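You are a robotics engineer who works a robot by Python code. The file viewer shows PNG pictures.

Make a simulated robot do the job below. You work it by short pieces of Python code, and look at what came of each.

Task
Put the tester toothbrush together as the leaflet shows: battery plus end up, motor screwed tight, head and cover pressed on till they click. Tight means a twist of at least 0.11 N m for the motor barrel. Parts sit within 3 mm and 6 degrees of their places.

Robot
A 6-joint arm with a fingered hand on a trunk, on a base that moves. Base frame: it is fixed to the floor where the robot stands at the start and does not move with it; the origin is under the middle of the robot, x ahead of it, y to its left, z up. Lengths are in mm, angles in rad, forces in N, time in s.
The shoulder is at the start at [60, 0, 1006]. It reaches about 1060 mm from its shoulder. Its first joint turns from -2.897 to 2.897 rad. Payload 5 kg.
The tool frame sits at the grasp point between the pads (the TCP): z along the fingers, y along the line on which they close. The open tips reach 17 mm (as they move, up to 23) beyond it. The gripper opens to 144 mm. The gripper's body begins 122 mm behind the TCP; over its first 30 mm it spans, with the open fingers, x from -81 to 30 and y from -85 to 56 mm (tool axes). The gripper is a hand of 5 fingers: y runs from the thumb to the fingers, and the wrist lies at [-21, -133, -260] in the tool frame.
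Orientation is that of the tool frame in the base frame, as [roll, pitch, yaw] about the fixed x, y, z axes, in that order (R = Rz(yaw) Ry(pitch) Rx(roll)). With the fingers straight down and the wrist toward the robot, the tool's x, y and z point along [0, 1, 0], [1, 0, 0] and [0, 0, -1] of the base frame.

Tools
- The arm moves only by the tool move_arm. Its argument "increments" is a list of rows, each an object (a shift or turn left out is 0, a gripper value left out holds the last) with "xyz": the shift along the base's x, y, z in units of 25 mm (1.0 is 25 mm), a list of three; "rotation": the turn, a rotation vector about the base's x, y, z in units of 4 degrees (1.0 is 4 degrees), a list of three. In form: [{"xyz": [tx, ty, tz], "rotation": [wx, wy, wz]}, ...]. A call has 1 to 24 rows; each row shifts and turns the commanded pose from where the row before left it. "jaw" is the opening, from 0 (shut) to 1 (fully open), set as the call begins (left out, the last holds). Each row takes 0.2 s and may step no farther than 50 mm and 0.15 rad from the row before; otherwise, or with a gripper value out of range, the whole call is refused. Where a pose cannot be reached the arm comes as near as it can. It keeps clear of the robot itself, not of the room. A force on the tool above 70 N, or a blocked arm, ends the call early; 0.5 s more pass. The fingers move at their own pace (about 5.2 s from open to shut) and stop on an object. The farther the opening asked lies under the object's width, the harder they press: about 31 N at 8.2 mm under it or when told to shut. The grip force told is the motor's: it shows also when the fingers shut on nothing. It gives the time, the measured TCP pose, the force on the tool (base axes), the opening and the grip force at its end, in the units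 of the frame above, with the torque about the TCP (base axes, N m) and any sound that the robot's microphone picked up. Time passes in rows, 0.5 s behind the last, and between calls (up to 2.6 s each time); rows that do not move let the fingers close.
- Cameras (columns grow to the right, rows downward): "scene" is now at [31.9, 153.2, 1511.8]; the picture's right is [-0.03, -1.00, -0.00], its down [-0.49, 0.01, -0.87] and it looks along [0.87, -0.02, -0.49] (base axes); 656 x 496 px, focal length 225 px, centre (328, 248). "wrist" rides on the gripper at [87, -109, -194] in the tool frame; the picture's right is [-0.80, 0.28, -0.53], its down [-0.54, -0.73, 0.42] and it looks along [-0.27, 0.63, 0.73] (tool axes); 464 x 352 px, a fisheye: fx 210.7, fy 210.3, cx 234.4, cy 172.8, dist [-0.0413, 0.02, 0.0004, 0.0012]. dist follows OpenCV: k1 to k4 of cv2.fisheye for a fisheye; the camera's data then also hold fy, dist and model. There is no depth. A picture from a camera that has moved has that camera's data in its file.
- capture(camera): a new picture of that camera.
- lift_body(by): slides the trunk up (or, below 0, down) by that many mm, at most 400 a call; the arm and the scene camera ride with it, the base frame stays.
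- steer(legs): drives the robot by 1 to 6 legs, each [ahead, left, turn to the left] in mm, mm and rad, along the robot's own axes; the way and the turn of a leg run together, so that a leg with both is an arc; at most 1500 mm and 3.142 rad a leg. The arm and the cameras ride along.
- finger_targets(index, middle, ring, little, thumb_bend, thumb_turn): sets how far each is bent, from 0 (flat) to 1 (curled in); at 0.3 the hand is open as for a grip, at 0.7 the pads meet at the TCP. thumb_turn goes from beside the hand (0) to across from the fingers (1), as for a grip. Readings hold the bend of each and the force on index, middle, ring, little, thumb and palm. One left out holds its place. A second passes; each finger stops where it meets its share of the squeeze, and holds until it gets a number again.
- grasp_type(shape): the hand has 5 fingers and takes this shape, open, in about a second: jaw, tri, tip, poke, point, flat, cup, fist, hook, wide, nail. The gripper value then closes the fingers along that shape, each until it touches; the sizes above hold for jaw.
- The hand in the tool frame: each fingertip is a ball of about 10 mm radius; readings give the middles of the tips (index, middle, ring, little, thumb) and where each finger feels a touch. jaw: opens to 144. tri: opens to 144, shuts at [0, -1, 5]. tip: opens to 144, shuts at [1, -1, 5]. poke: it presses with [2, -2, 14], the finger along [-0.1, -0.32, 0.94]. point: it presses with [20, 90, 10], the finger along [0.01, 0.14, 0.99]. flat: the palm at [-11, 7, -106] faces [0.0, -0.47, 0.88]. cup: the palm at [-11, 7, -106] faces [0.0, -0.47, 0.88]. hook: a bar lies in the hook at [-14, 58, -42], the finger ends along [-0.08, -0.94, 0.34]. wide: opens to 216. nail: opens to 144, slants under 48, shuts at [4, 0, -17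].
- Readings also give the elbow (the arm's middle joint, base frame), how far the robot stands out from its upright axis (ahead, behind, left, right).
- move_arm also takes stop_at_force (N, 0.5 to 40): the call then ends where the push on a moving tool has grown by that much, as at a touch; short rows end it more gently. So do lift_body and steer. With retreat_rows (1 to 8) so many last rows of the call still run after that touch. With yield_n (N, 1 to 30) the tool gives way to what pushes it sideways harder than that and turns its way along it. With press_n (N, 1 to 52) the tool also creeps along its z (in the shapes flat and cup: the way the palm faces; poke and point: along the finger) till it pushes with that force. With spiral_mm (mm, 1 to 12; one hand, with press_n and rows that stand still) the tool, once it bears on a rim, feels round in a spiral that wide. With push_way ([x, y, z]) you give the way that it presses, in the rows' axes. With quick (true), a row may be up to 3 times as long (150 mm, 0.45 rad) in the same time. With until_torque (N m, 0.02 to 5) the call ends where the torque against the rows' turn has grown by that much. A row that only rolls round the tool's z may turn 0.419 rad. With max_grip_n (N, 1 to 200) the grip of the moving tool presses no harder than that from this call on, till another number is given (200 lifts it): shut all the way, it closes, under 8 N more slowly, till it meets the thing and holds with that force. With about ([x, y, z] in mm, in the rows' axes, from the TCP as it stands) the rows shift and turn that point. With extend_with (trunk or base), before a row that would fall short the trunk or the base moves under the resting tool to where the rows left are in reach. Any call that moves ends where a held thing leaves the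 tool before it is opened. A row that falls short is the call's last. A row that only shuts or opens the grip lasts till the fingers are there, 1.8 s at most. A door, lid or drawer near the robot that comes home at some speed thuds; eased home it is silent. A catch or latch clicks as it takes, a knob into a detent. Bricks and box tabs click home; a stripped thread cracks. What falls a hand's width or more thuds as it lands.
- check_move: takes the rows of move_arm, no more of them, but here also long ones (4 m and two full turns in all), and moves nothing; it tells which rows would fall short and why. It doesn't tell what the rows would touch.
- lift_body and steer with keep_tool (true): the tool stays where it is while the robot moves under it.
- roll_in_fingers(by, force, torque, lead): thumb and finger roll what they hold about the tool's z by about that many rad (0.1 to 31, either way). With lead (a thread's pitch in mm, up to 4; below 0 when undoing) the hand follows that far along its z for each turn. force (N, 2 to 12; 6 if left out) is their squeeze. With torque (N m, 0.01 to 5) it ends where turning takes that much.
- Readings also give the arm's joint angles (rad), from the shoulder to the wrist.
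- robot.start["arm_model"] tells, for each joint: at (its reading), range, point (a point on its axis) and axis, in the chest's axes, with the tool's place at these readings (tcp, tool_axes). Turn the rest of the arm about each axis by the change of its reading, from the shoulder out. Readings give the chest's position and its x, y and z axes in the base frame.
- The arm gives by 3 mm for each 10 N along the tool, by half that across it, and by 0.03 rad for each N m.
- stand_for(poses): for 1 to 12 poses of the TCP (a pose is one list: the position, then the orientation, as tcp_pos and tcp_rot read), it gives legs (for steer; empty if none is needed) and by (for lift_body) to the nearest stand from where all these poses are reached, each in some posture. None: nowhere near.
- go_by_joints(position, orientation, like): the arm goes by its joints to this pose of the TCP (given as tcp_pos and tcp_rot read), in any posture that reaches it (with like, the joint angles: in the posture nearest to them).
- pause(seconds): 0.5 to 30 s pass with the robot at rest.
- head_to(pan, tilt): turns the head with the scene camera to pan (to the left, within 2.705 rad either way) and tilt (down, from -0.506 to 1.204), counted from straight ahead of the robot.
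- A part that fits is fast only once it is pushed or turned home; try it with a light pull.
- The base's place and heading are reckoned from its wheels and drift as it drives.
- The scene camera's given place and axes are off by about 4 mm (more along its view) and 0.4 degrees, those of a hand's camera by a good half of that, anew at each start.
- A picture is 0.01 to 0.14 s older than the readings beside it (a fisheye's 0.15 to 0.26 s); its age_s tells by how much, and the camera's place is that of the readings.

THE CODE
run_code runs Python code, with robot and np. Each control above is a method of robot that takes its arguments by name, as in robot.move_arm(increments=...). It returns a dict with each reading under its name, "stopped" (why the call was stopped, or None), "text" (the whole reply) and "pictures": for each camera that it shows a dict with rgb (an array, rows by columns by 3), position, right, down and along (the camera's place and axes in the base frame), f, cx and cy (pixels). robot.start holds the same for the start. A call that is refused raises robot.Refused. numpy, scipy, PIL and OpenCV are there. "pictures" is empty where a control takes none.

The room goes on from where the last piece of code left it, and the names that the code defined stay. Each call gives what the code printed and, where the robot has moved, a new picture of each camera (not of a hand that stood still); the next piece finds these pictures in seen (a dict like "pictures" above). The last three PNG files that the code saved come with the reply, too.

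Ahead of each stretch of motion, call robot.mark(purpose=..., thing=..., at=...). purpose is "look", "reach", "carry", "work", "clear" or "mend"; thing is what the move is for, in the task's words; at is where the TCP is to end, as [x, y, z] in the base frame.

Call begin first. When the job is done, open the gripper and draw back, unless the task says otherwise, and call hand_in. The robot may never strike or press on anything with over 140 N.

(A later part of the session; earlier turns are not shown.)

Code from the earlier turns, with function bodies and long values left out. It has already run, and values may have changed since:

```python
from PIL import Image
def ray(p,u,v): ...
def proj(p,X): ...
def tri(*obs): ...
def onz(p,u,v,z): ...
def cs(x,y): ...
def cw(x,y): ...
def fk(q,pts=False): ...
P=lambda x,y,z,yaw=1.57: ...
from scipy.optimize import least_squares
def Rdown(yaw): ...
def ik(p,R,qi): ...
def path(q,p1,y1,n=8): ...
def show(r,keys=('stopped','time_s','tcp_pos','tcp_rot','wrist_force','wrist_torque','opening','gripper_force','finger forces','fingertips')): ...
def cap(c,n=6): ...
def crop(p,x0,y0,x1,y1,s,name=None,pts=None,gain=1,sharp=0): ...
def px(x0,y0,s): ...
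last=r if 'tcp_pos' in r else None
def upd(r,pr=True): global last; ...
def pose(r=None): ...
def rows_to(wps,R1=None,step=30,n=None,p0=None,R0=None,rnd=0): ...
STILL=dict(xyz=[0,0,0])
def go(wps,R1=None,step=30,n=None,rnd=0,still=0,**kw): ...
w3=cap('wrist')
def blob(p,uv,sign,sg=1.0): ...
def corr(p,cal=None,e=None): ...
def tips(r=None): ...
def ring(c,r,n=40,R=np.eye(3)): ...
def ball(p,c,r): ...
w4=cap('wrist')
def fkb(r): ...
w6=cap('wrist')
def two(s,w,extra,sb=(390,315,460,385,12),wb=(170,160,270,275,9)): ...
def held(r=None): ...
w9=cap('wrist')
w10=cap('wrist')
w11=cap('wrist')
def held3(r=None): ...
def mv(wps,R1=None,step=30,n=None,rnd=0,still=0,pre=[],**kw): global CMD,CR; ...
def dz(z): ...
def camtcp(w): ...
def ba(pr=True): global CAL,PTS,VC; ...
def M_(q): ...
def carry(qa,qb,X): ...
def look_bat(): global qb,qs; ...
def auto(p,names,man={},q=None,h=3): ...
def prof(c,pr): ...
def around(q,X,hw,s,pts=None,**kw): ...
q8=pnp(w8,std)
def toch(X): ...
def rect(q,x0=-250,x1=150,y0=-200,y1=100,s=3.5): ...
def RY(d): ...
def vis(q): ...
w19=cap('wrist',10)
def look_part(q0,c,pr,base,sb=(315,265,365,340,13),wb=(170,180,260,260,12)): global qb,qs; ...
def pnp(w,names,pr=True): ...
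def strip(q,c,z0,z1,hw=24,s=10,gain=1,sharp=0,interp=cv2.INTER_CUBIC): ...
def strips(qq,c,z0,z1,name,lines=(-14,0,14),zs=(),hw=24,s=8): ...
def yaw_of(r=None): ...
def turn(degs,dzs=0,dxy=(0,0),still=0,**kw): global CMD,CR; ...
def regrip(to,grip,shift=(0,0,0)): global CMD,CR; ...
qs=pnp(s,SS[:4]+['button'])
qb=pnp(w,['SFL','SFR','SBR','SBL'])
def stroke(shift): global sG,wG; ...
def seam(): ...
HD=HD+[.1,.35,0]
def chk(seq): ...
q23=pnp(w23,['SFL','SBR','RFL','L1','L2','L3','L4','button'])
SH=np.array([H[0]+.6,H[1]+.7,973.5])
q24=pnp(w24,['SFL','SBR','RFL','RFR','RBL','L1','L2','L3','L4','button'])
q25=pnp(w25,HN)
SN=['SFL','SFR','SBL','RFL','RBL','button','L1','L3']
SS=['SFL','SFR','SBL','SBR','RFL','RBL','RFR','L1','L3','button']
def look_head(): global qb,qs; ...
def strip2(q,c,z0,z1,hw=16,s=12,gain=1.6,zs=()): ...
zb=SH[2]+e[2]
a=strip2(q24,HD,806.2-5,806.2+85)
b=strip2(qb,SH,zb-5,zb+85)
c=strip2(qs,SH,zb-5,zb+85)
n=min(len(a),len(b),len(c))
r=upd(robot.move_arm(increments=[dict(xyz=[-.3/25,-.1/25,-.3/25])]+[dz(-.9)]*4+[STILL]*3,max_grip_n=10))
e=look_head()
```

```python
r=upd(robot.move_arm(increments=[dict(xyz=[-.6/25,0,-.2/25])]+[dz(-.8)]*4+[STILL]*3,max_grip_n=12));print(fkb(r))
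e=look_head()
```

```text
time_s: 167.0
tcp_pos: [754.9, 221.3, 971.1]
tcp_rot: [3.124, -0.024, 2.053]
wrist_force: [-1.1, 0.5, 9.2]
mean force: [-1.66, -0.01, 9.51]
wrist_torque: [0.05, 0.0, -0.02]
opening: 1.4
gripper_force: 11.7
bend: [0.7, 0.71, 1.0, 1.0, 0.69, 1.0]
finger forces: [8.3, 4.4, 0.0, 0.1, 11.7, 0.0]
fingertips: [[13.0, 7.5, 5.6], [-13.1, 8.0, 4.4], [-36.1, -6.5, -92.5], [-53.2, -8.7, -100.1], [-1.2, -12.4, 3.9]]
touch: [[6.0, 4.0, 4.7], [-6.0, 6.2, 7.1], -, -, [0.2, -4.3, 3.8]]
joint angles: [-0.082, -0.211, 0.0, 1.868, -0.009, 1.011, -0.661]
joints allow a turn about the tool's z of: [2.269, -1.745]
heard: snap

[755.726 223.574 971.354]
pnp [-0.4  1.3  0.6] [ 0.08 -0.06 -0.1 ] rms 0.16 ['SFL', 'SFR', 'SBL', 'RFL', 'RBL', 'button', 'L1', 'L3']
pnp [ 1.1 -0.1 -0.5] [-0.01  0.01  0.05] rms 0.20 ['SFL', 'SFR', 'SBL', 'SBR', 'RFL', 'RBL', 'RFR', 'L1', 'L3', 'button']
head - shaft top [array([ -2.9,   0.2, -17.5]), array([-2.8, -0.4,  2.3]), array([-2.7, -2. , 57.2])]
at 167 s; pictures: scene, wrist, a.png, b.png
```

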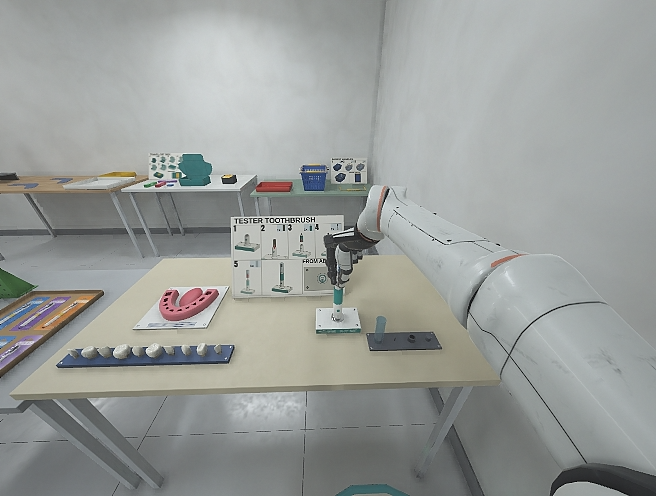

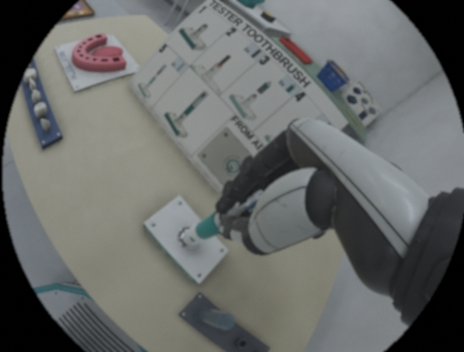

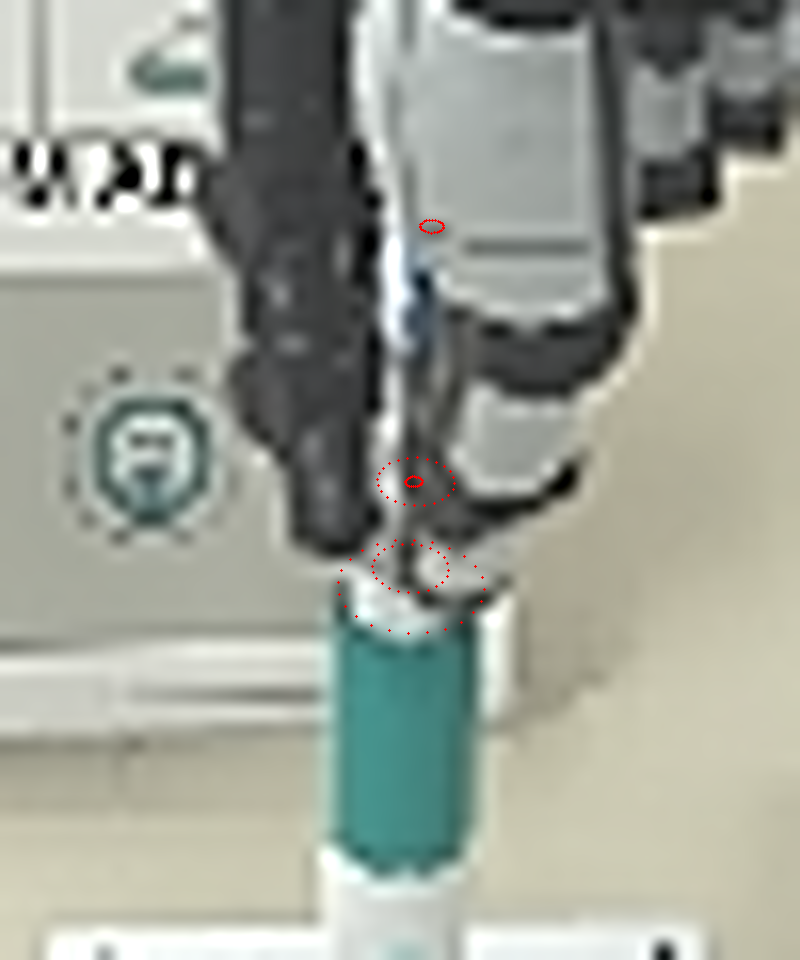

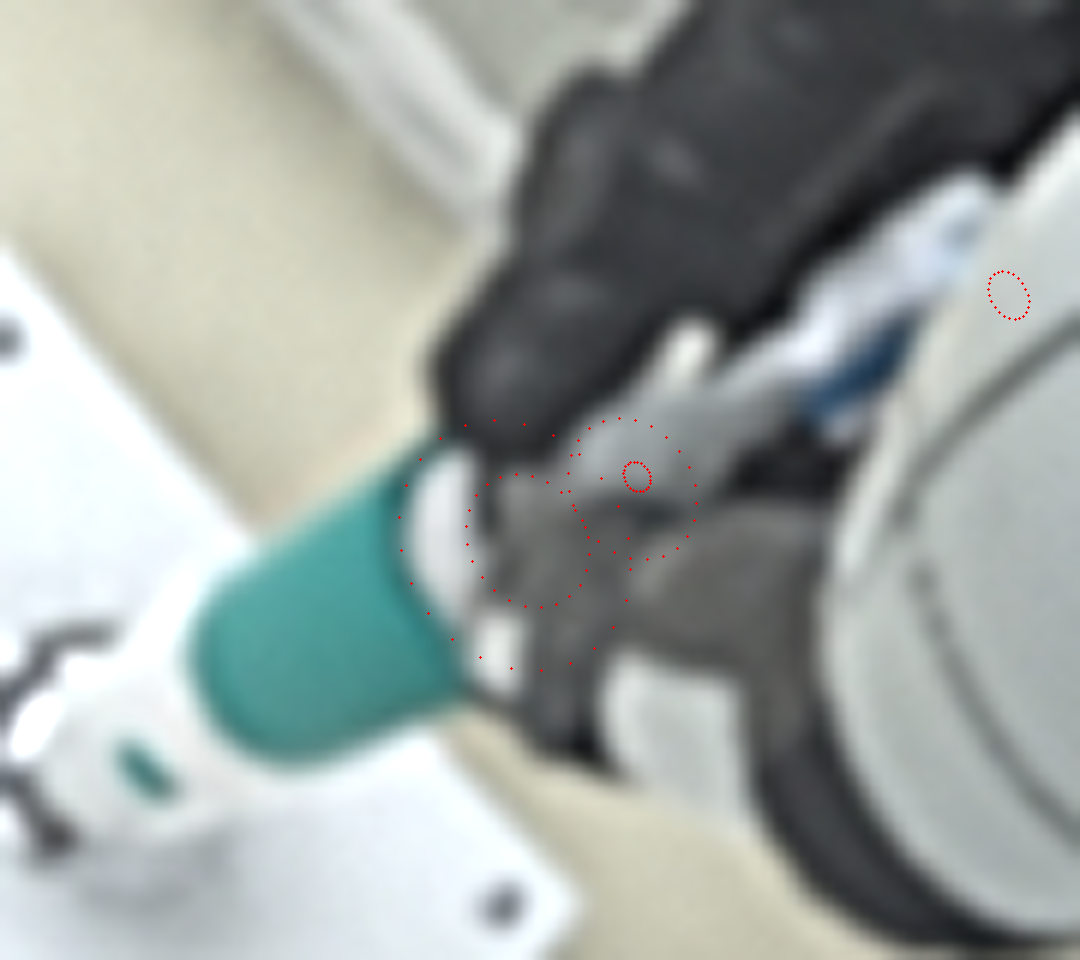

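```python
r=upd(robot.move_arm(increments=[dz(-.7)]*2+[STILL]*2));print(fkb(r))
F=r['mean force'][2];up=F/2.3+1.0
r=upd(robot.move_arm(increments=[dz(up/4)]*4+[STILL]*3,max_grip_n=7));print(fkb(r))
e=look_head()
```

```text
time_s: 167.9
tcp_pos: [755.3, 222.9, 971.9]
tcp_rot: [3.126, -0.024, 2.053]
wrist_force: [-3.3, -1.0, 8.4]
mean force: [-3.5, -1.1, 8.9]
wrist_torque: [0.0, 0.02, -0.03]
opening: 0.6
gripper_force: 12.0
bend: [0.7, 0.71, 1.0, 1.0, 0.69, 1.0]
finger forces: [9.8, 4.9, 0.0, 0.0, 12.3, 0.0]
fingertips: [[11.8, 8.3, 6.3], [-13.1, 8.0, 4.4], [-36.1, -6.5, -92.5], [-53.2, -8.7, -100.1], [-1.0, -12.7, 3.6]]
touch: [[7.0, 3.2, 5.4], [-6.5, 4.8, 6.8], -, -, [1.0, -4.7, 4.6]]
joint angles: [-0.084, -0.208, 0.0, 1.864, -0.01, 1.011, -0.66]
joints allow a turn about the tool's z of: [2.269, -1.745]

[756.633 224.424 972.065]
time_s: 169.4
tcp_pos: [755.7, 221.5, 971.7]
tcp_rot: [3.127, -0.024, 2.052]
wrist_force: [-2.2, -0.7, 2.8]
mean force: [-1.79, -0.56, 2.57]
wrist_torque: [-0.02, 0.02, 0.01]
opening: 0.7
gripper_force: 6.7
bend: [0.7, 0.7, 1.0, 1.0, 0.69, 1.0]
finger forces: [6.2, 1.6, 0.0, 0.0, 7.3, 0.1]
fingertips: [[13.1, 7.5, 6.6], [-13.0, 8.3, 5.2], [-36.1, -6.5, -92.5], [-53.2, -8.7, -100.1], [-0.5, -13.1, 3.4]]
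touch: [[6.0, 3.7, 5.7], [-4.6, 6.5, 5.2], -, -, [1.8, -3.8, 5.8]]
joint angles: [-0.082, -0.208, 0.0, 1.861, -0.014, 1.019, -0.661]
joints allow a turn about the tool's z of: [2.269, -1.745]

[756.39  223.376 972.571]
pnp [-0.4  1.   1.1] [ 0.05 -0.02 -0.08] rms 0.18 ['SFL', 'SFR', 'SBL', 'RFL', 'RBL', 'button', 'L1', 'L3']
pnp [ 1.3 -0.2 -0.8] [-0.01  0.    0.07] rms 0.20 ['SFL', 'SFR', 'SBL', 'SBR', 'RFL', 'RBL', 'RFR', 'L1', 'L3', 'button']
head - shaft top [array([ -2.6,   0.3, -16.8]), array([-2.5, -0.3,  3. ]), array([-2.3, -1.8, 58. ])]
at 169 s; pictures: scene, wrist, a.png, b.png
```

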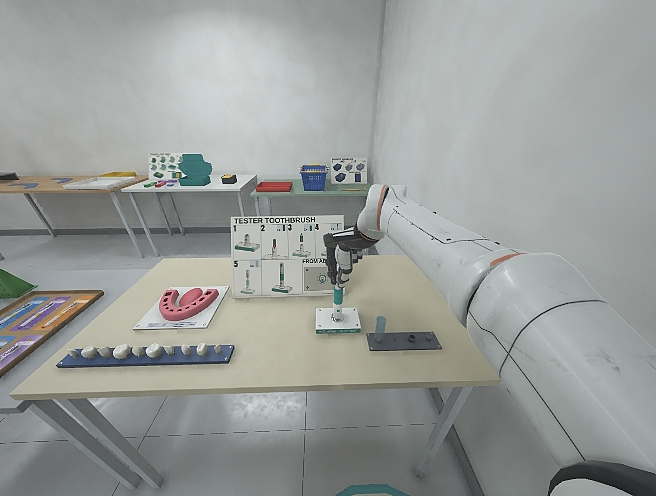

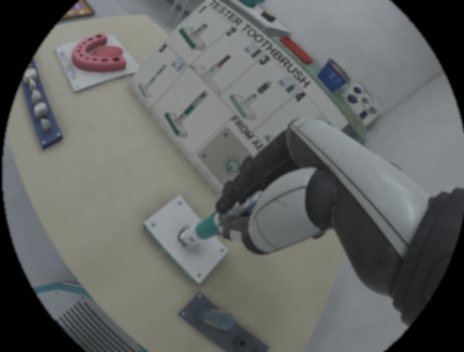

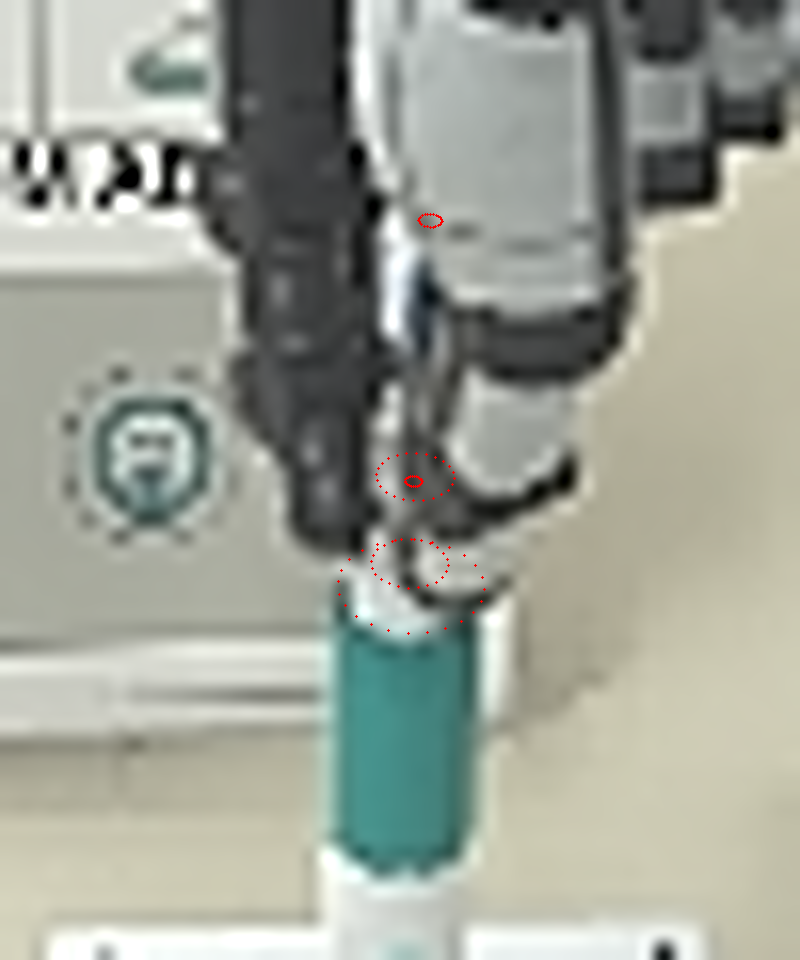

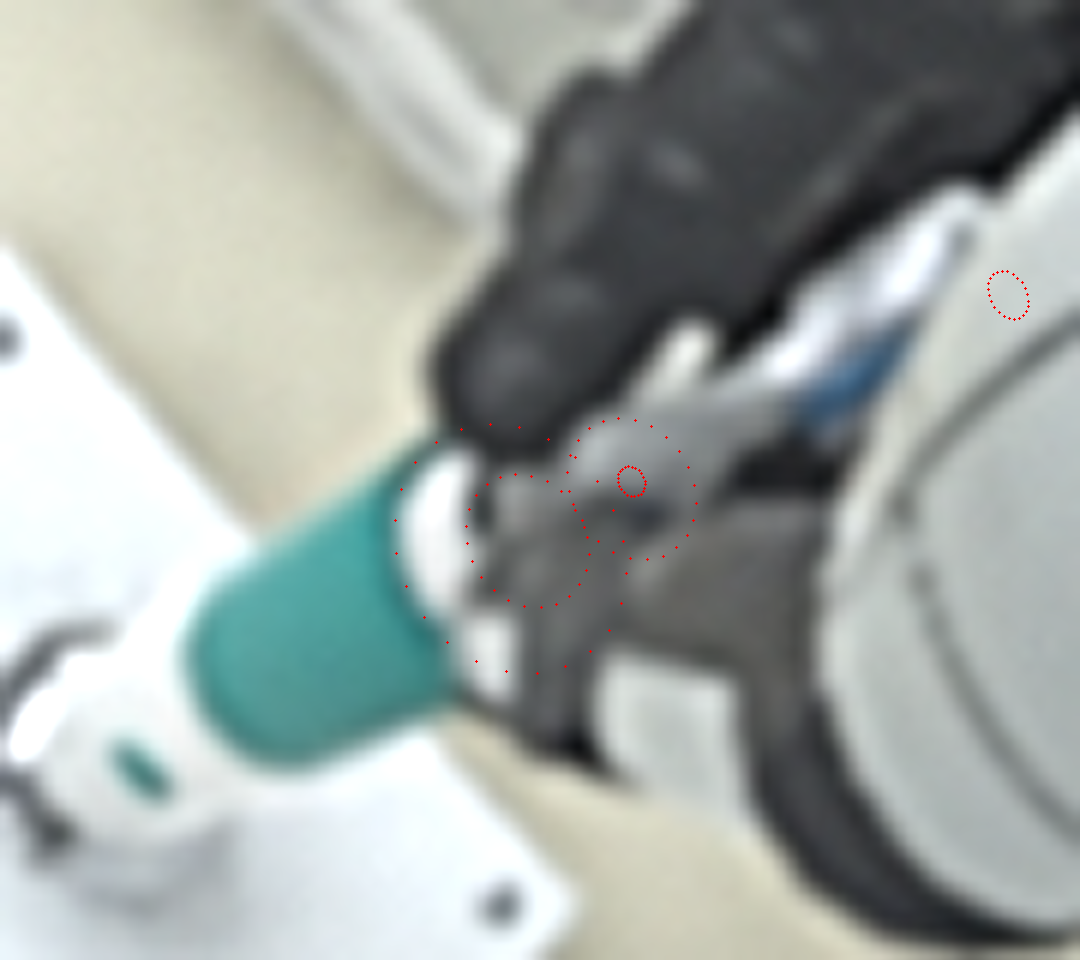

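```python
r=upd(robot.move_arm(increments=[dz(1.1)]*3+[STILL]*3));print(fkb(r))
e=look_head()
```

```text
time_s: 170.7
tcp_pos: [755.4, 221.0, 972.6]
tcp_rot: [3.129, -0.022, 2.052]
wrist_force: [-1.0, 1.2, -0.4]
mean force: [-1.75, 0.83, -0.49]
wrist_torque: [-0.02, 0.0, -0.01]
opening: 0.5
gripper_force: 7.1
bend: [0.7, 0.7, 1.0, 1.0, 0.69, 1.0]
finger forces: [7.0, 1.1, 0.1, 0.1, 6.6, 0.1]
fingertips: [[13.2, 8.8, 5.2], [-13.0, 8.3, 5.2], [-36.1, -6.5, -92.5], [-53.2, -8.7, -100.1], [-0.5, -13.1, 3.4]]
touch: [[6.8, 4.9, 5.1], [-5.1, 6.1, 3.9], -, -, [2.8, -3.8, 3.9]]
joint angles: [-0.08, -0.208, 0.0, 1.859, -0.016, 1.023, -0.663]
joints allow a turn about the tool's z of: [2.269, -1.745]

[756.455 222.357 973.067]
pnp [0.2 0.4 0.7] [ 0.06  0.   -0.08] rms 0.19 ['SFL', 'SFR', 'SBL', 'RFL', 'RBL', 'button', 'L1', 'L3']
pnp [ 1.1 -0.3 -0.6] [-0.01  0.01  0.06] rms 0.21 ['SFL', 'SFR', 'SBL', 'SBR', 'RFL', 'RBL', 'RFR', 'L1', 'L3', 'button']
head - shaft top [array([ -2.5,  -0.2, -16.5]), array([-2.4, -0.8,  3.2]), array([-2.2, -2.2, 58.2])]
at 171 s; pictures: scene, wrist, a.png, b.png
```

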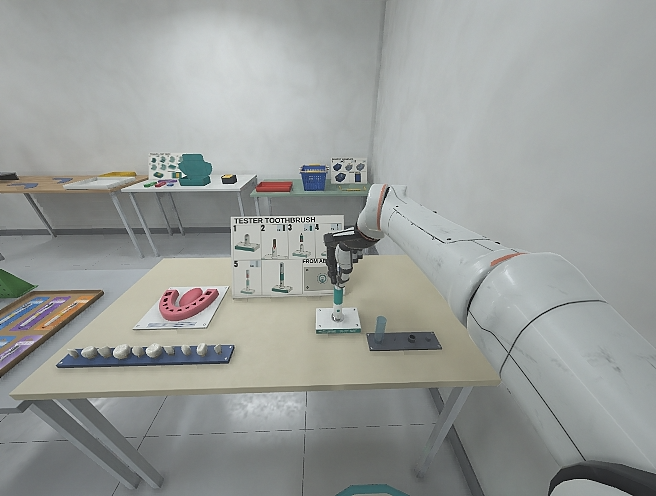

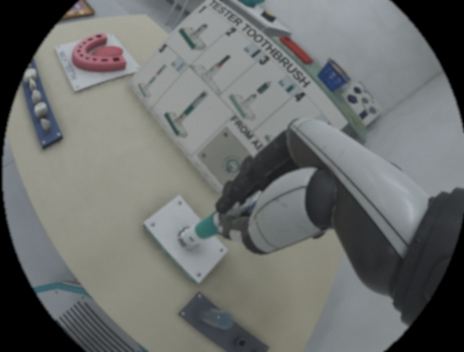

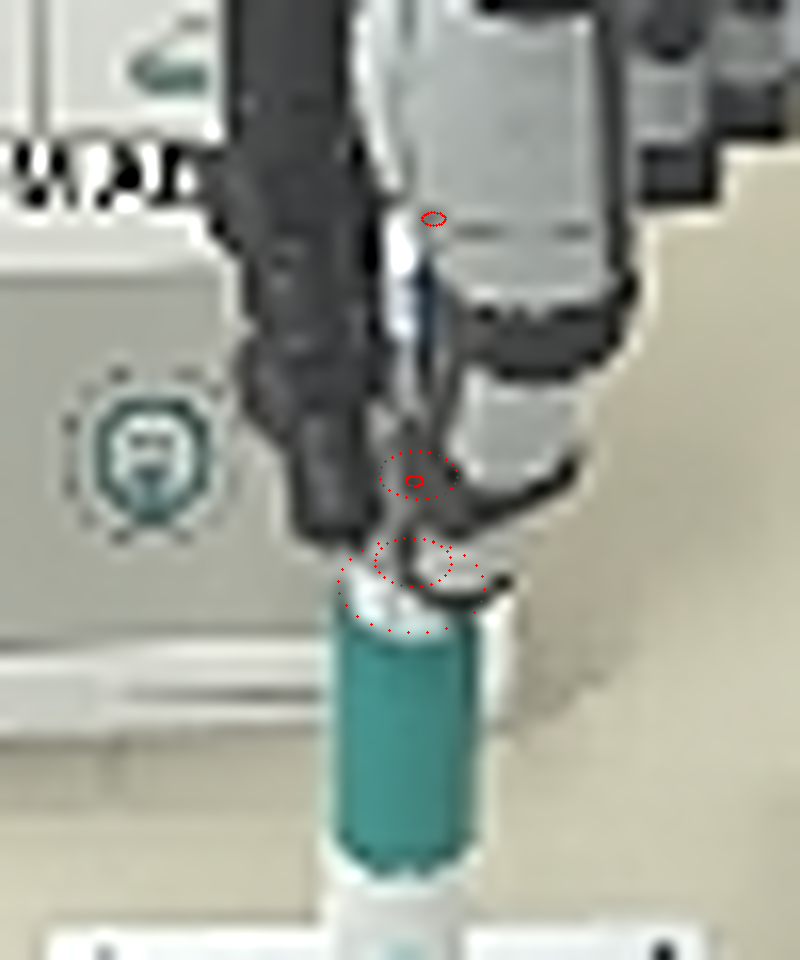

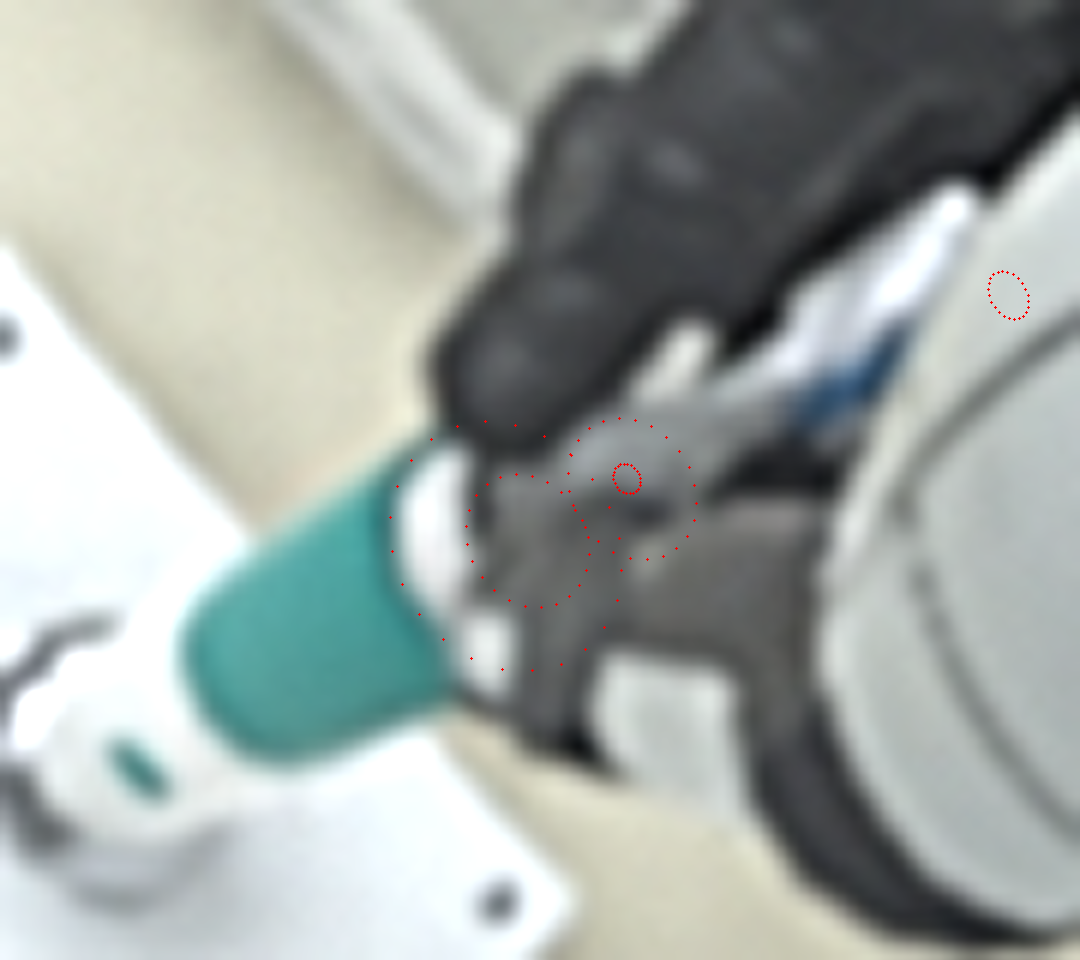

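```python
z0=fkb(last)[2]
r=upd(robot.move_arm(increments=[dz(.9)]*3+[STILL]*3));print(fkb(r))
if r['mean force'][2]<-1.8 and fkb(r)[2]-z0<1.8 and 'heard' not in r['text']:
    robot.mark(purpose='clear',thing='brush head',at=[757,222,1058])
    r=upd(robot.move_arm(increments=[STILL],jaw=46/144))
    CMD=(pose()[0]+fkb(last))/2;CR=pose()[1]
    r=mv([[756.5,222.5,1058]],RY(30),n=8,still=1)
s28=cap('scene');w28=cap('wrist',10);qb=pnp(w28,SN);qs=pnp(s28,SS)
strips([qs,qb],SH,925,1050,'a.png',zs=[949.5,959,1033],lines=(-10,0,10),s=9)
_=crop(qb,170,180,270,270,11,'b.png',gain=1.5,sharp=1.5,pts=[[SH[0],SH[1],z] for z in range(959,1036,5)])
```

```text
time_s: 172.0
tcp_pos: [756.8, 222.7, 973.9]
tcp_rot: [3.129, -0.022, 2.052]
wrist_force: [-1.8, 0.1, -5.0]
mean force: [-1.94, -0.4, -5.56]
wrist_torque: [-0.05, 0.02, 0.03]
opening: 0.5
gripper_force: 6.5
bend: [0.7, 0.7, 1.0, 1.0, 0.69, 1.0]
finger forces: [5.5, 1.2, 0.0, 0.1, 5.7, 0.0]
fingertips: [[13.2, 8.8, 5.2], [-13.0, 8.3, 5.2], [-36.1, -6.5, -92.5], [-53.2, -8.7, -100.1], [-0.5, -13.1, 3.4]]
touch: [[5.7, 3.6, 4.7], [-5.1, 5.5, 5.0], -, -, [2.4, -4.2, 3.9]]
joint angles: [-0.082, -0.208, 0.0, 1.855, -0.019, 1.025, -0.66]
joints allow a turn about the tool's z of: [2.269, -1.745]

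[756.979 222.918 974.794]
time_s: 174.7
tcp_pos: [756.4, 222.3, 974.2]
tcp_rot: [3.129, -0.022, 2.052]
wrist_force: [0.2, -0.3, -0.5]
mean force: [-0.24, 0.03, -0.98]
wrist_torque: [-0.01, 0.01, 0.01]
opening: 46.9
gripper_force: 0.1
bend: [0.57, 0.57, 0.95, 0.96, 0.57, 1.0]
finger forces: [0.0, 0.0, 0.1, 0.1, 0.0, 0.0]
fingertips: [[13.5, 32.5, 4.8], [-12.2, 33.3, 6.0], [-35.3, -9.4, -79.1], [-51.9, -12.2, -88.8], [0.5, -34.9, 4.5]]
joint angles: [-0.082, -0.209, 0.0, 1.855, -0.017, 1.025, -0.661]
joints allow a turn about the tool's z of: [2.269, -1.745]

time_s: 176.7
tcp_pos: [754.1, 221.2, 1057.9]
tcp_rot: [3.139, -0.002, 2.201]
wrist_force: [0.4, -0.2, 0.3]
wrist_torque: [-0.03, 0.0, 0.0]
opening: 46.9
gripper_force: 0.0
bend: [0.57, 0.57, 0.95, 0.96, 0.57, 1.0]
finger forces: [0.1, 0.0, 0.0, 0.1, 0.0, 0.1]
fingertips: [[13.5, 32.5, 4.8], [-12.2, 33.3, 6.0], [-35.3, -9.4, -79.1], [-51.9, -12.2, -88.8], [0.5, -34.9, 4.5]]
joint angles: [-0.054, -0.152, 0.0, 1.593, -0.065, 1.328, -0.892]
joints allow a turn about the tool's z of: [2.094, -1.396]

cmd [ 756.5  222.5 1058. ] fk [ 755.166  223.138 1058.345]
pnp [0.5 0.2 1.2] [ 0.08  0.01 -0.07] rms 0.16 ['SFL', 'SFR', 'SBL', 'RFL', 'RBL', 'button', 'L1', 'L3']
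pnp [ 0.3 -0.1  0.3] [-0.01  0.04  0.1 ] rms 0.24 ['SFL', 'SFR', 'SBL', 'SBR', 'RFL', 'RBL', 'RFR', 'L1', 'L3', 'button']
right = [ 0.025 -1.   ]
right = [-0.016 -1.   ]
at 177 s; pictures: scene, wrist, a.png, b.png
```

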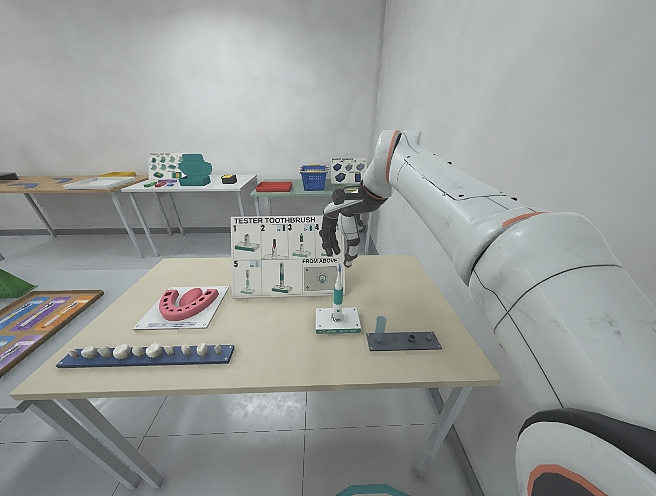

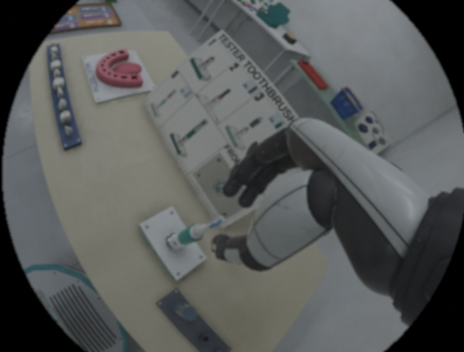

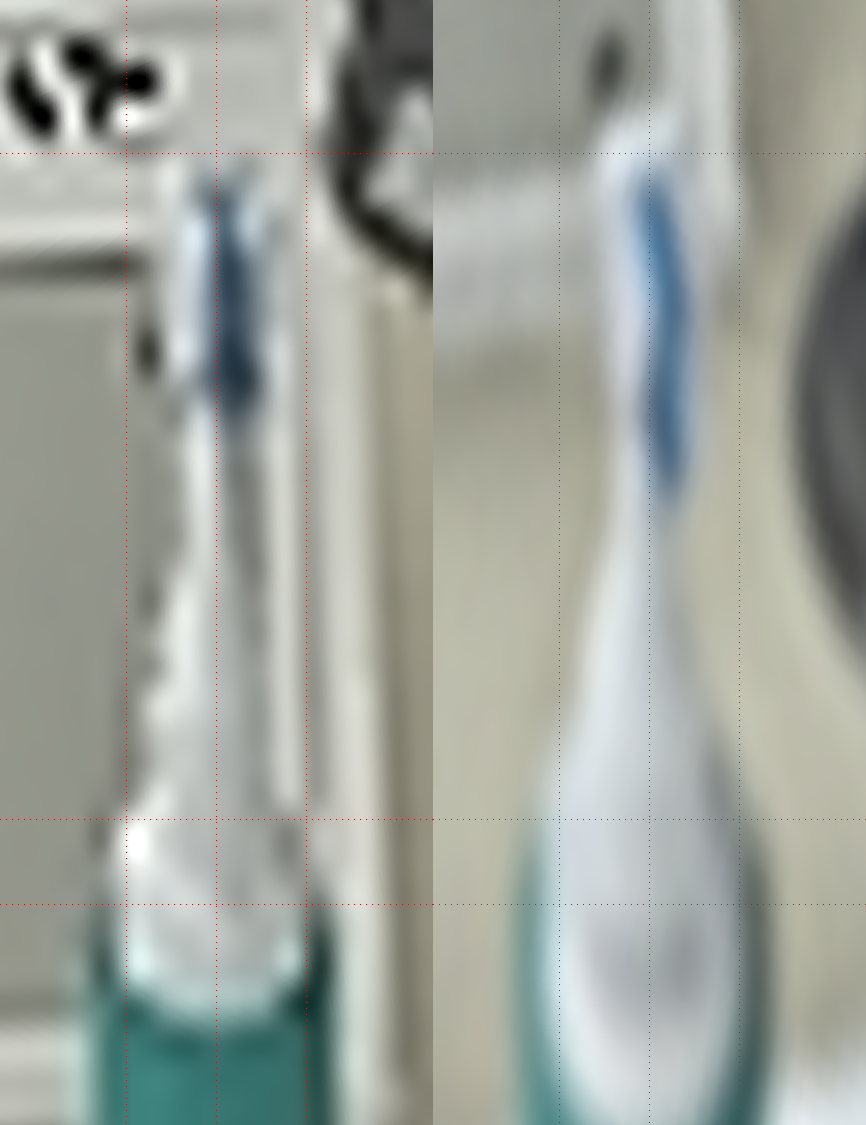

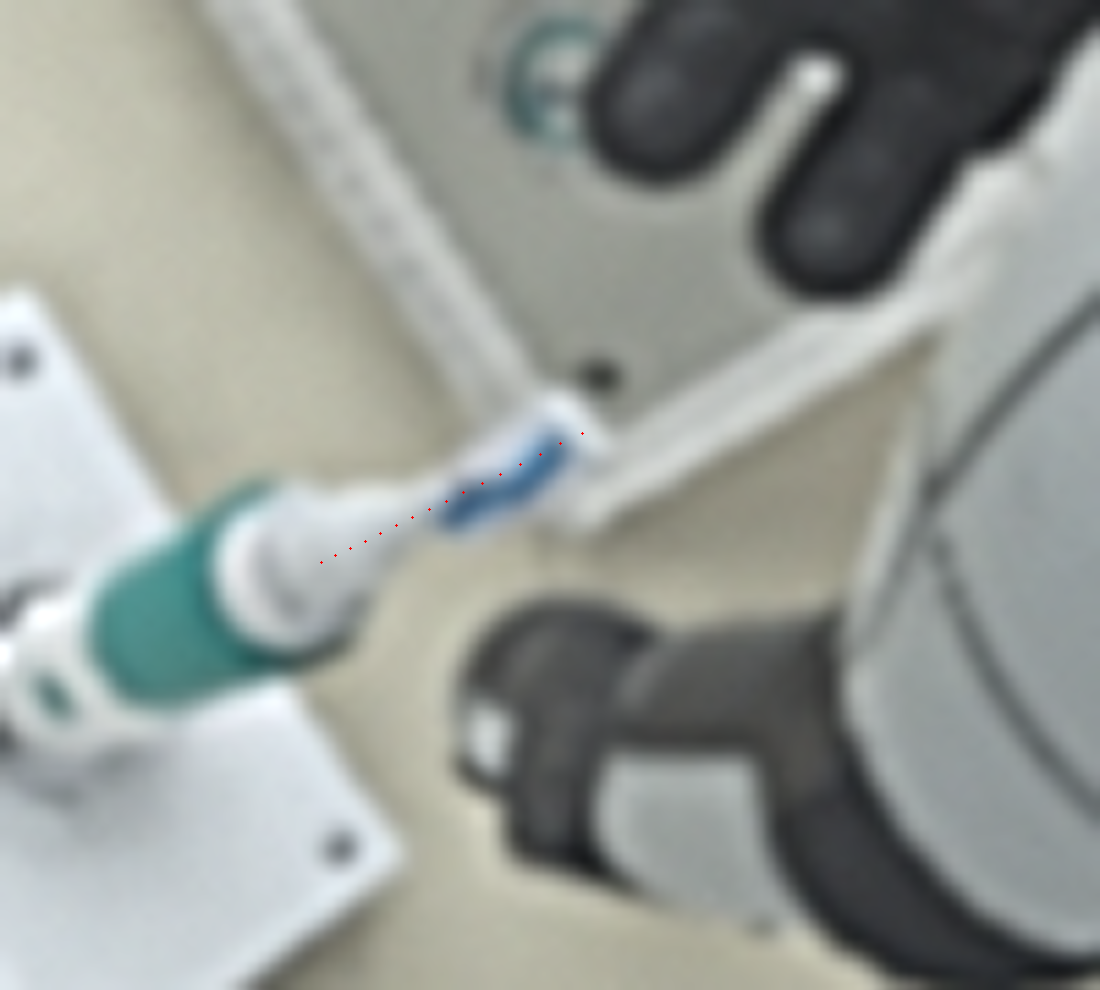

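```python
q28=qb;qs28=qs
def blue_patch(q,c,zt,hw=16):
    u,v=np.round(proj(q,[c[0]-5,c[1],zt-10])).astype(int);a=q['f32'][v-hw:v+hw,u-hw:u+hw]
    b=(a[...,2]-a[...,0])/(a[...,2]+a[...,0]+20);return u-hw,v-hw,np.clip(b-.075,0,None)
def render_blue(q,c,zt,yaw,G,V,x0,y0,n):
    r0,r1,dt,L,wd,sg=G;A1,A2,du,dv=V;a=np.radians(yaw);d=np.array([np.cos(a),np.sin(a),0]);l=np.array([-d[1],d[0],0]);c=np.array([c[0],c[1],zt-dt])
    t=(np.arange(14)+.5)/14;Y,X=np.mgrid[y0:y0+n,x0:x0+n];out=0
    for A,P_ in ((A1,c+np.outer(r0+(r1-r0)*t,d)),(A2,c+r1*d-np.outer(L*t,[0,0,1]))):
        uv=proj(q,np.vstack([P_+l*wd*k for k in (-1/3,0,1/3)]))+[du,dv]
        out=out+A*np.exp(-((X[...,None]-uv[:,0])**2+(Y[...,None]-uv[:,1])**2)/(2*sg*sg)).mean(2)
    return np.clip(out-.04,0,None)
RV=[VC[id(w)] for w in (w3,w4,w6,w9,w10,w11,w19)]+[q8,q23,q24]
PA=[blue_patch(q,HD,881) for q in RV]
def f(x):
    R=[]
    for i,(q,(x0,y0,b)) in enumerate(zip(RV,PA)):
        V=x[7+4*i:11+4*i];R+=[(render_blue(q,HD,881,x[0],x[1:7],V,x0,y0,32)-b).ravel()/.02,V[2:]/.3]
    return np.concatenate(R+[[(x[5]-3)/.3]])
rr=least_squares(f,np.r_[186,0,9,2,20,3,1.0,np.tile([1.,1.,0,0],len(RV))]);print('rack yaw, dims',rr.x[:7]);G=rr.x[1:7]
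def fit_yaw(qq,c,zt,G,sd=.5):
    PA=[blue_patch(q,c,zt) for q in qq]
    def f(x):
        R=[[x[1]/1.0]]
        for i,(q,(x0,y0,b)) in enumerate(zip(qq,PA)):
            V=x[2+4*i:6+4*i];R+=[(render_blue(q,c,zt+x[1],x[0],G,V,x0,y0,32)-b).ravel()/.02,V[2:]/sd]
        return np.concatenate(R)
    r=least_squares(f,np.r_[186,0,np.tile([1.,1.,0,0],len(qq))]);return r.x
for q in RV:print(fit_yaw([q],HD,881,G))
print('now',fit_yaw([q28],SH,1033,G))
```

```text
rack yaw, dims [187.451   0.323   8.183   3.726  18.544   2.424   1.278]
[183.425  -0.409   0.257   0.25   -0.129   0.088]
[189.669  -0.536   0.307   0.474  -0.203   0.002]
[187.995   0.423   0.352   0.387  -0.287  -0.531]
[189.04    0.382   0.272   0.356  -0.117  -0.318]
[187.418   0.288   0.329   0.394  -0.065  -0.142]
[186.992  -0.02    0.329   0.387  -0.061  -0.208]
[184.4     0.444   0.26    0.014  -0.112  -1.195]
[190.088   0.201   0.241   0.345   0.332   0.266]
[187.517   0.015   0.245   0.246   0.025  -0.106]
[187.277  -0.413   0.325   0.668  -0.388  -0.339]
now [193.915  -0.045   0.281   0.292   0.058  -0.16 ]
at 177 s; pictures: none, as the robot has not moved
```

```python
robot.mark(purpose='mend',thing='brush head',at=[756,222.5,976])
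r=mv([CMD+[.9,0,-82]],n=8,still=2)
w=cap('wrist',12);q29=pnp(w,SN);g,ax=vis(q29);print('grip-shaft',g-SH);print('yaw',fit_yaw([q29],SH,1033,G))
_=crop(q29,180,175,280,255,11,'c.png',gain=1.5,sharp=1.5,pts=[[SH[0],SH[1],z] for z in range(959,1036,5)])
```

```text
time_s: 178.8
tcp_pos: [756.6, 223.2, 978.7]
tcp_rot: [3.141, -0.004, 2.201]
wrist_force: [0.7, 0.1, 0.2]
mean force: [-0.22, 0.06, -0.07]
wrist_torque: [0.04, -0.01, 0.02]
opening: 46.9
gripper_force: 0.0
bend: [0.57, 0.57, 0.95, 0.96, 0.57, 1.0]
finger forces: [0.2, 0.0, 0.0, 0.0, 0.0, 0.0]
fingertips: [[13.5, 32.5, 4.8], [-12.2, 33.3, 6.0], [-35.3, -9.4, -79.1], [-51.9, -12.2, -88.8], [0.5, -34.9, 4.5]]
joint angles: [-0.054, -0.173, 0.0, 1.806, 0.045, 1.107, -0.888]
joints allow a turn about the tool's z of: [2.443, -1.571]

cmd [757.4 222.5 976. ] fk [757.406 223.613 979.546]
pnp [ 0.7  0.4 -0.9] [ 0.02 -0.07 -0.03] rms 0.13 ['SFL', 'SFR', 'SBL', 'RFL', 'RBL', 'button', 'L1', 'L3']
grip-shaft [-1.304  0.115  7.727]
yaw [203.469  -0.024   0.291   0.779   0.066  -1.215]
at 179 s; pictures: scene, wrist, c.png
```

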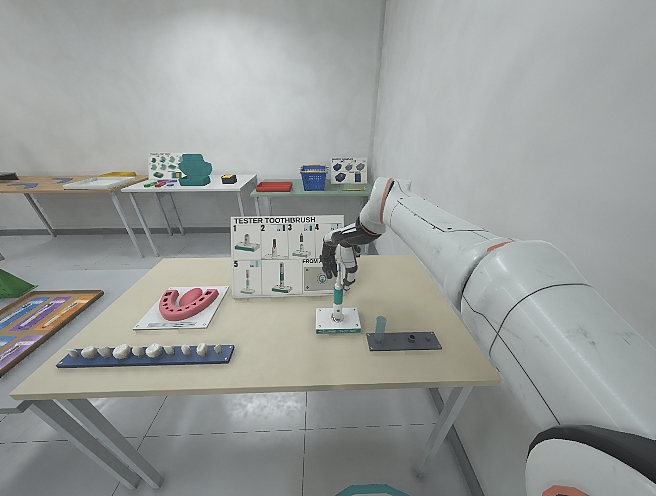

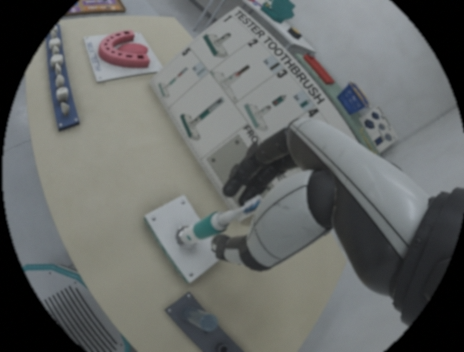

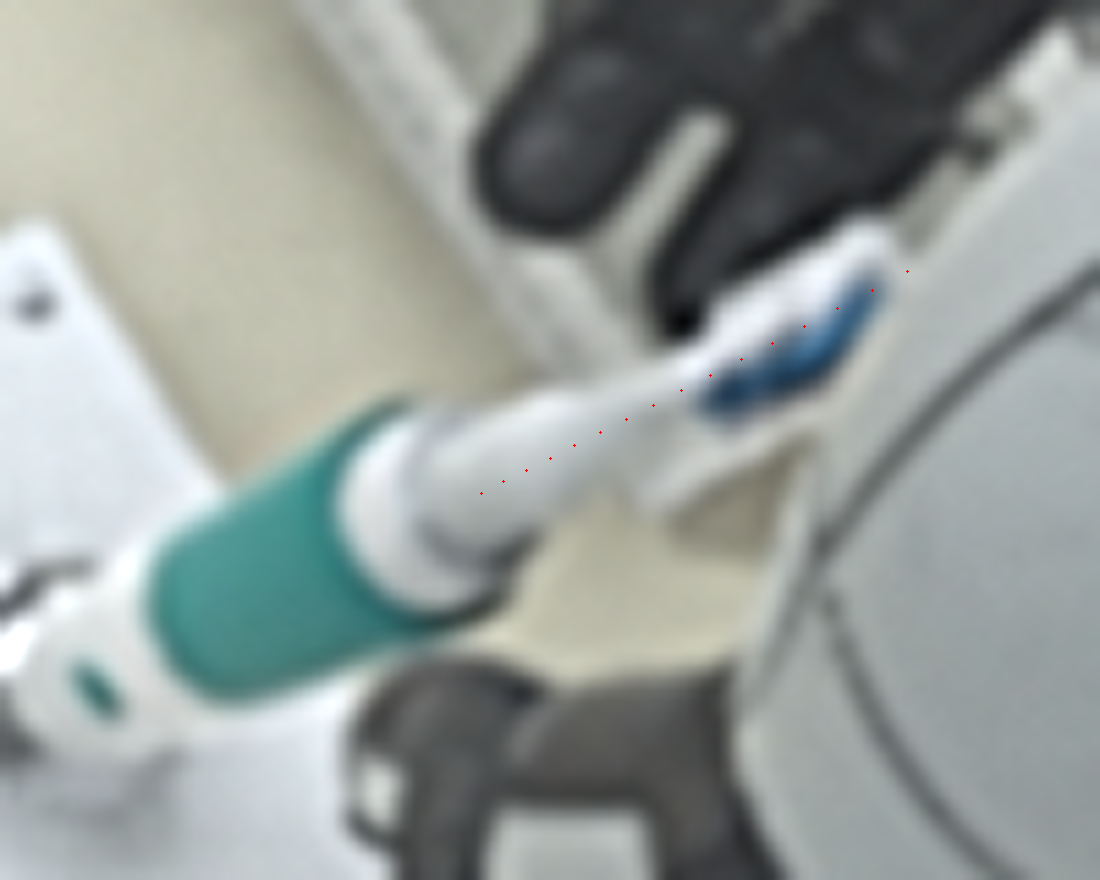

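```python
def az(q,c):d=q['position'][:2]-np.array(c[:2]);return np.degrees(np.arctan2(d[1],d[0]))%360
def cmp_(L):
    ims=[strip2(q,c,zt-62,zt+12,hw=11,s=13,gain=1.45) for q,c,zt in L];print([round(az(q,c),1) for q,c,_ in L])
    n=min(map(len,ims));Image.fromarray(np.hstack([i[:n] for i in ims])).save('a.png')
cmp_([(q23,HD,881),(q24,HD,881),(q28,SH,1033),(q29,SH,1033),(VC[id(w11)],HD,881)])
for sd in (.05,.15,.5):print(sd,fit_yaw([q28,q29],SH,1033,G,sd)[:2],fit_yaw([q29],SH,1033,G,sd)[:2])
```

```text
right [-0.208 -0.978]
right [-0.207 -0.978]
right [-0.016 -1.   ]
right [-0.019 -1.   ]
right [ 0.537 -0.843]
[np.float64(168.0), np.float64(168.1), np.float64(179.1), np.float64(178.9), np.float64(212.5)]
0.05 [195.149   0.524] [195.892   0.702]
0.15 [196.424   0.47 ] [197.88    0.575]
0.5 [200.109  -0.091] [203.469  -0.024]
at 179 s; pictures: a.png
```

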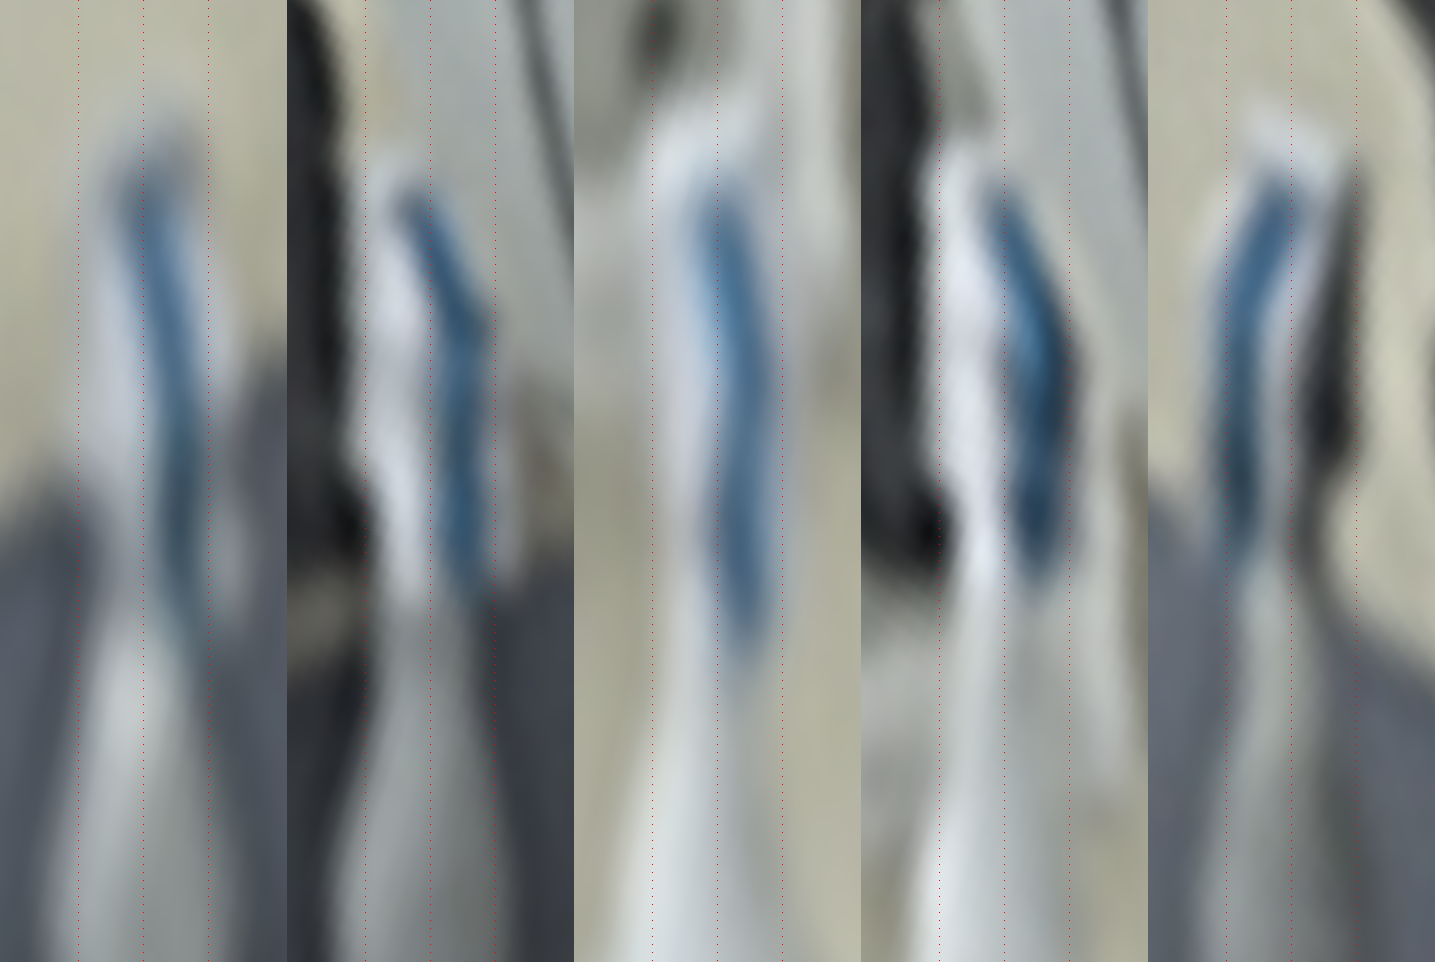

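```python
r=mv([CMD+[-.7,0,-3]],n=2,still=8,jaw=0,max_grip_n=6)
wa=cap('wrist',12);qa_=pnp(wa,SN);print('grip-shaft',vis(qa_)[0]-SH,'yaw',fit_yaw([qa_],SH,1033,G,.1))
r=turn([-1.5,-2,-2,-2,-2,-1.5],until_torque=0.09,still=2)
wb=cap('wrist',12);qb_=pnp(wb,SN);print('grip-shaft',vis(qb_)[0]-SH,'yaw',fit_yaw([qb_],SH,1033,G,.1))
cmp_([(q24,HD,881),(q25,HD,881),(q29,SH,1033),(qa_,SH,1033),(qb_,SH,1033)])
Image.fromarray(np.hstack([crop(q,205,180,275,245,10,gain=1.6,sharp=1.5) for q in (qa_,qb_)])).save('b.png')
```

```text
time_s: 181.3
tcp_pos: [756.5, 220.9, 975.5]
tcp_rot: [3.141, -0.002, 2.201]
wrist_force: [-1.3, -0.3, 0.3]
mean force: [0.07, -0.24, 0.08]
wrist_torque: [-0.01, 0.0, 0.02]
opening: 1.6
gripper_force: 4.0
bend: [0.7, 0.7, 0.97, 0.98, 0.69, 1.0]
finger forces: [2.3, 2.2, 0.0, 0.0, 3.9, 0.1]
fingertips: [[11.7, 11.4, 5.4], [-12.9, 9.1, 6.0], [-34.6, -9.6, -82.8], [-50.8, -10.9, -91.8], [-0.4, -13.5, 4.8]]
touch: [[5.8, 6.1, 4.3], [-4.5, 5.3, 5.9], -, -, [0.8, -4.5, 3.6]]
joint angles: [-0.054, -0.175, 0.0, 1.815, 0.049, 1.1, -0.89]
joints allow a turn about the tool's z of: [2.443, -1.571]

cmd [756.7 222.5 973. ] fk [756.588 223.308 976.526]
pnp [0.3 0.8 0.1] [ 0.02  0.01 -0.07] rms 0.19 ['SFL', 'SFR', 'SBL', 'RFL', 'RBL', 'button', 'L1', 'L3']
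grip-shaft [-2.094 -0.086  5.418] yaw [190.616  -0.248  -4.294   0.639   0.004   0.016]
time_s: 183.1
tcp_pos: [755.9, 220.5, 975.5]
tcp_rot: [-3.141, -0.001, 2.009]
wrist_force: [-1.7, 1.1, 1.6]
mean force: [-1.85, 1.04, 1.74]
wrist_torque: [0.01, -0.01, 0.02]
opening: 2.2
gripper_force: 6.2
bend: [0.7, 0.7, 1.0, 1.0, 0.69, 1.0]
finger forces: [4.3, 3.2, 0.1, 0.1, 5.9, 0.1]
fingertips: [[11.7, 11.4, 5.4], [-11.4, 8.9, 5.0], [-35.8, -6.7, -92.0], [-53.2, -8.2, -99.6], [-0.4, -13.5, 4.8]]
touch: [[6.4, 5.7, 5.3], [-4.8, 6.6, 4.9], -, -, [1.1, -3.7, 2.4]]
joint angles: [-0.112, -0.211, 0.0, 1.85, -0.099, 1.023, -0.56]
joints allow a turn about the tool's z of: [2.269, -1.745]

yaw 18.976572633882586 stopped None fk [756.287 223.223 976.021]
pnp [-0.1  0.4  0.2] [ 0.03 -0.03 -0.01] rms 0.18 ['SFL', 'SFR', 'SBL', 'RFL', 'RBL', 'button', 'L1', 'L3']
grip-shaft [-1.827 -1.134  4.486] yaw [194.632  -1.321 -73.074   0.631  -0.009   0.024]
right [-0.207 -0.978]
right [-0.204 -0.979]
right [-0.019 -1.   ]
right [-0.024 -1.   ]
right [-0.202 -0.979]
[np.float64(168.1), np.float64(168.2), np.float64(178.9), np.float64(178.6), np.float64(168.4)]
at 183 s; pictures: scene, wrist, a.png, b.png
```

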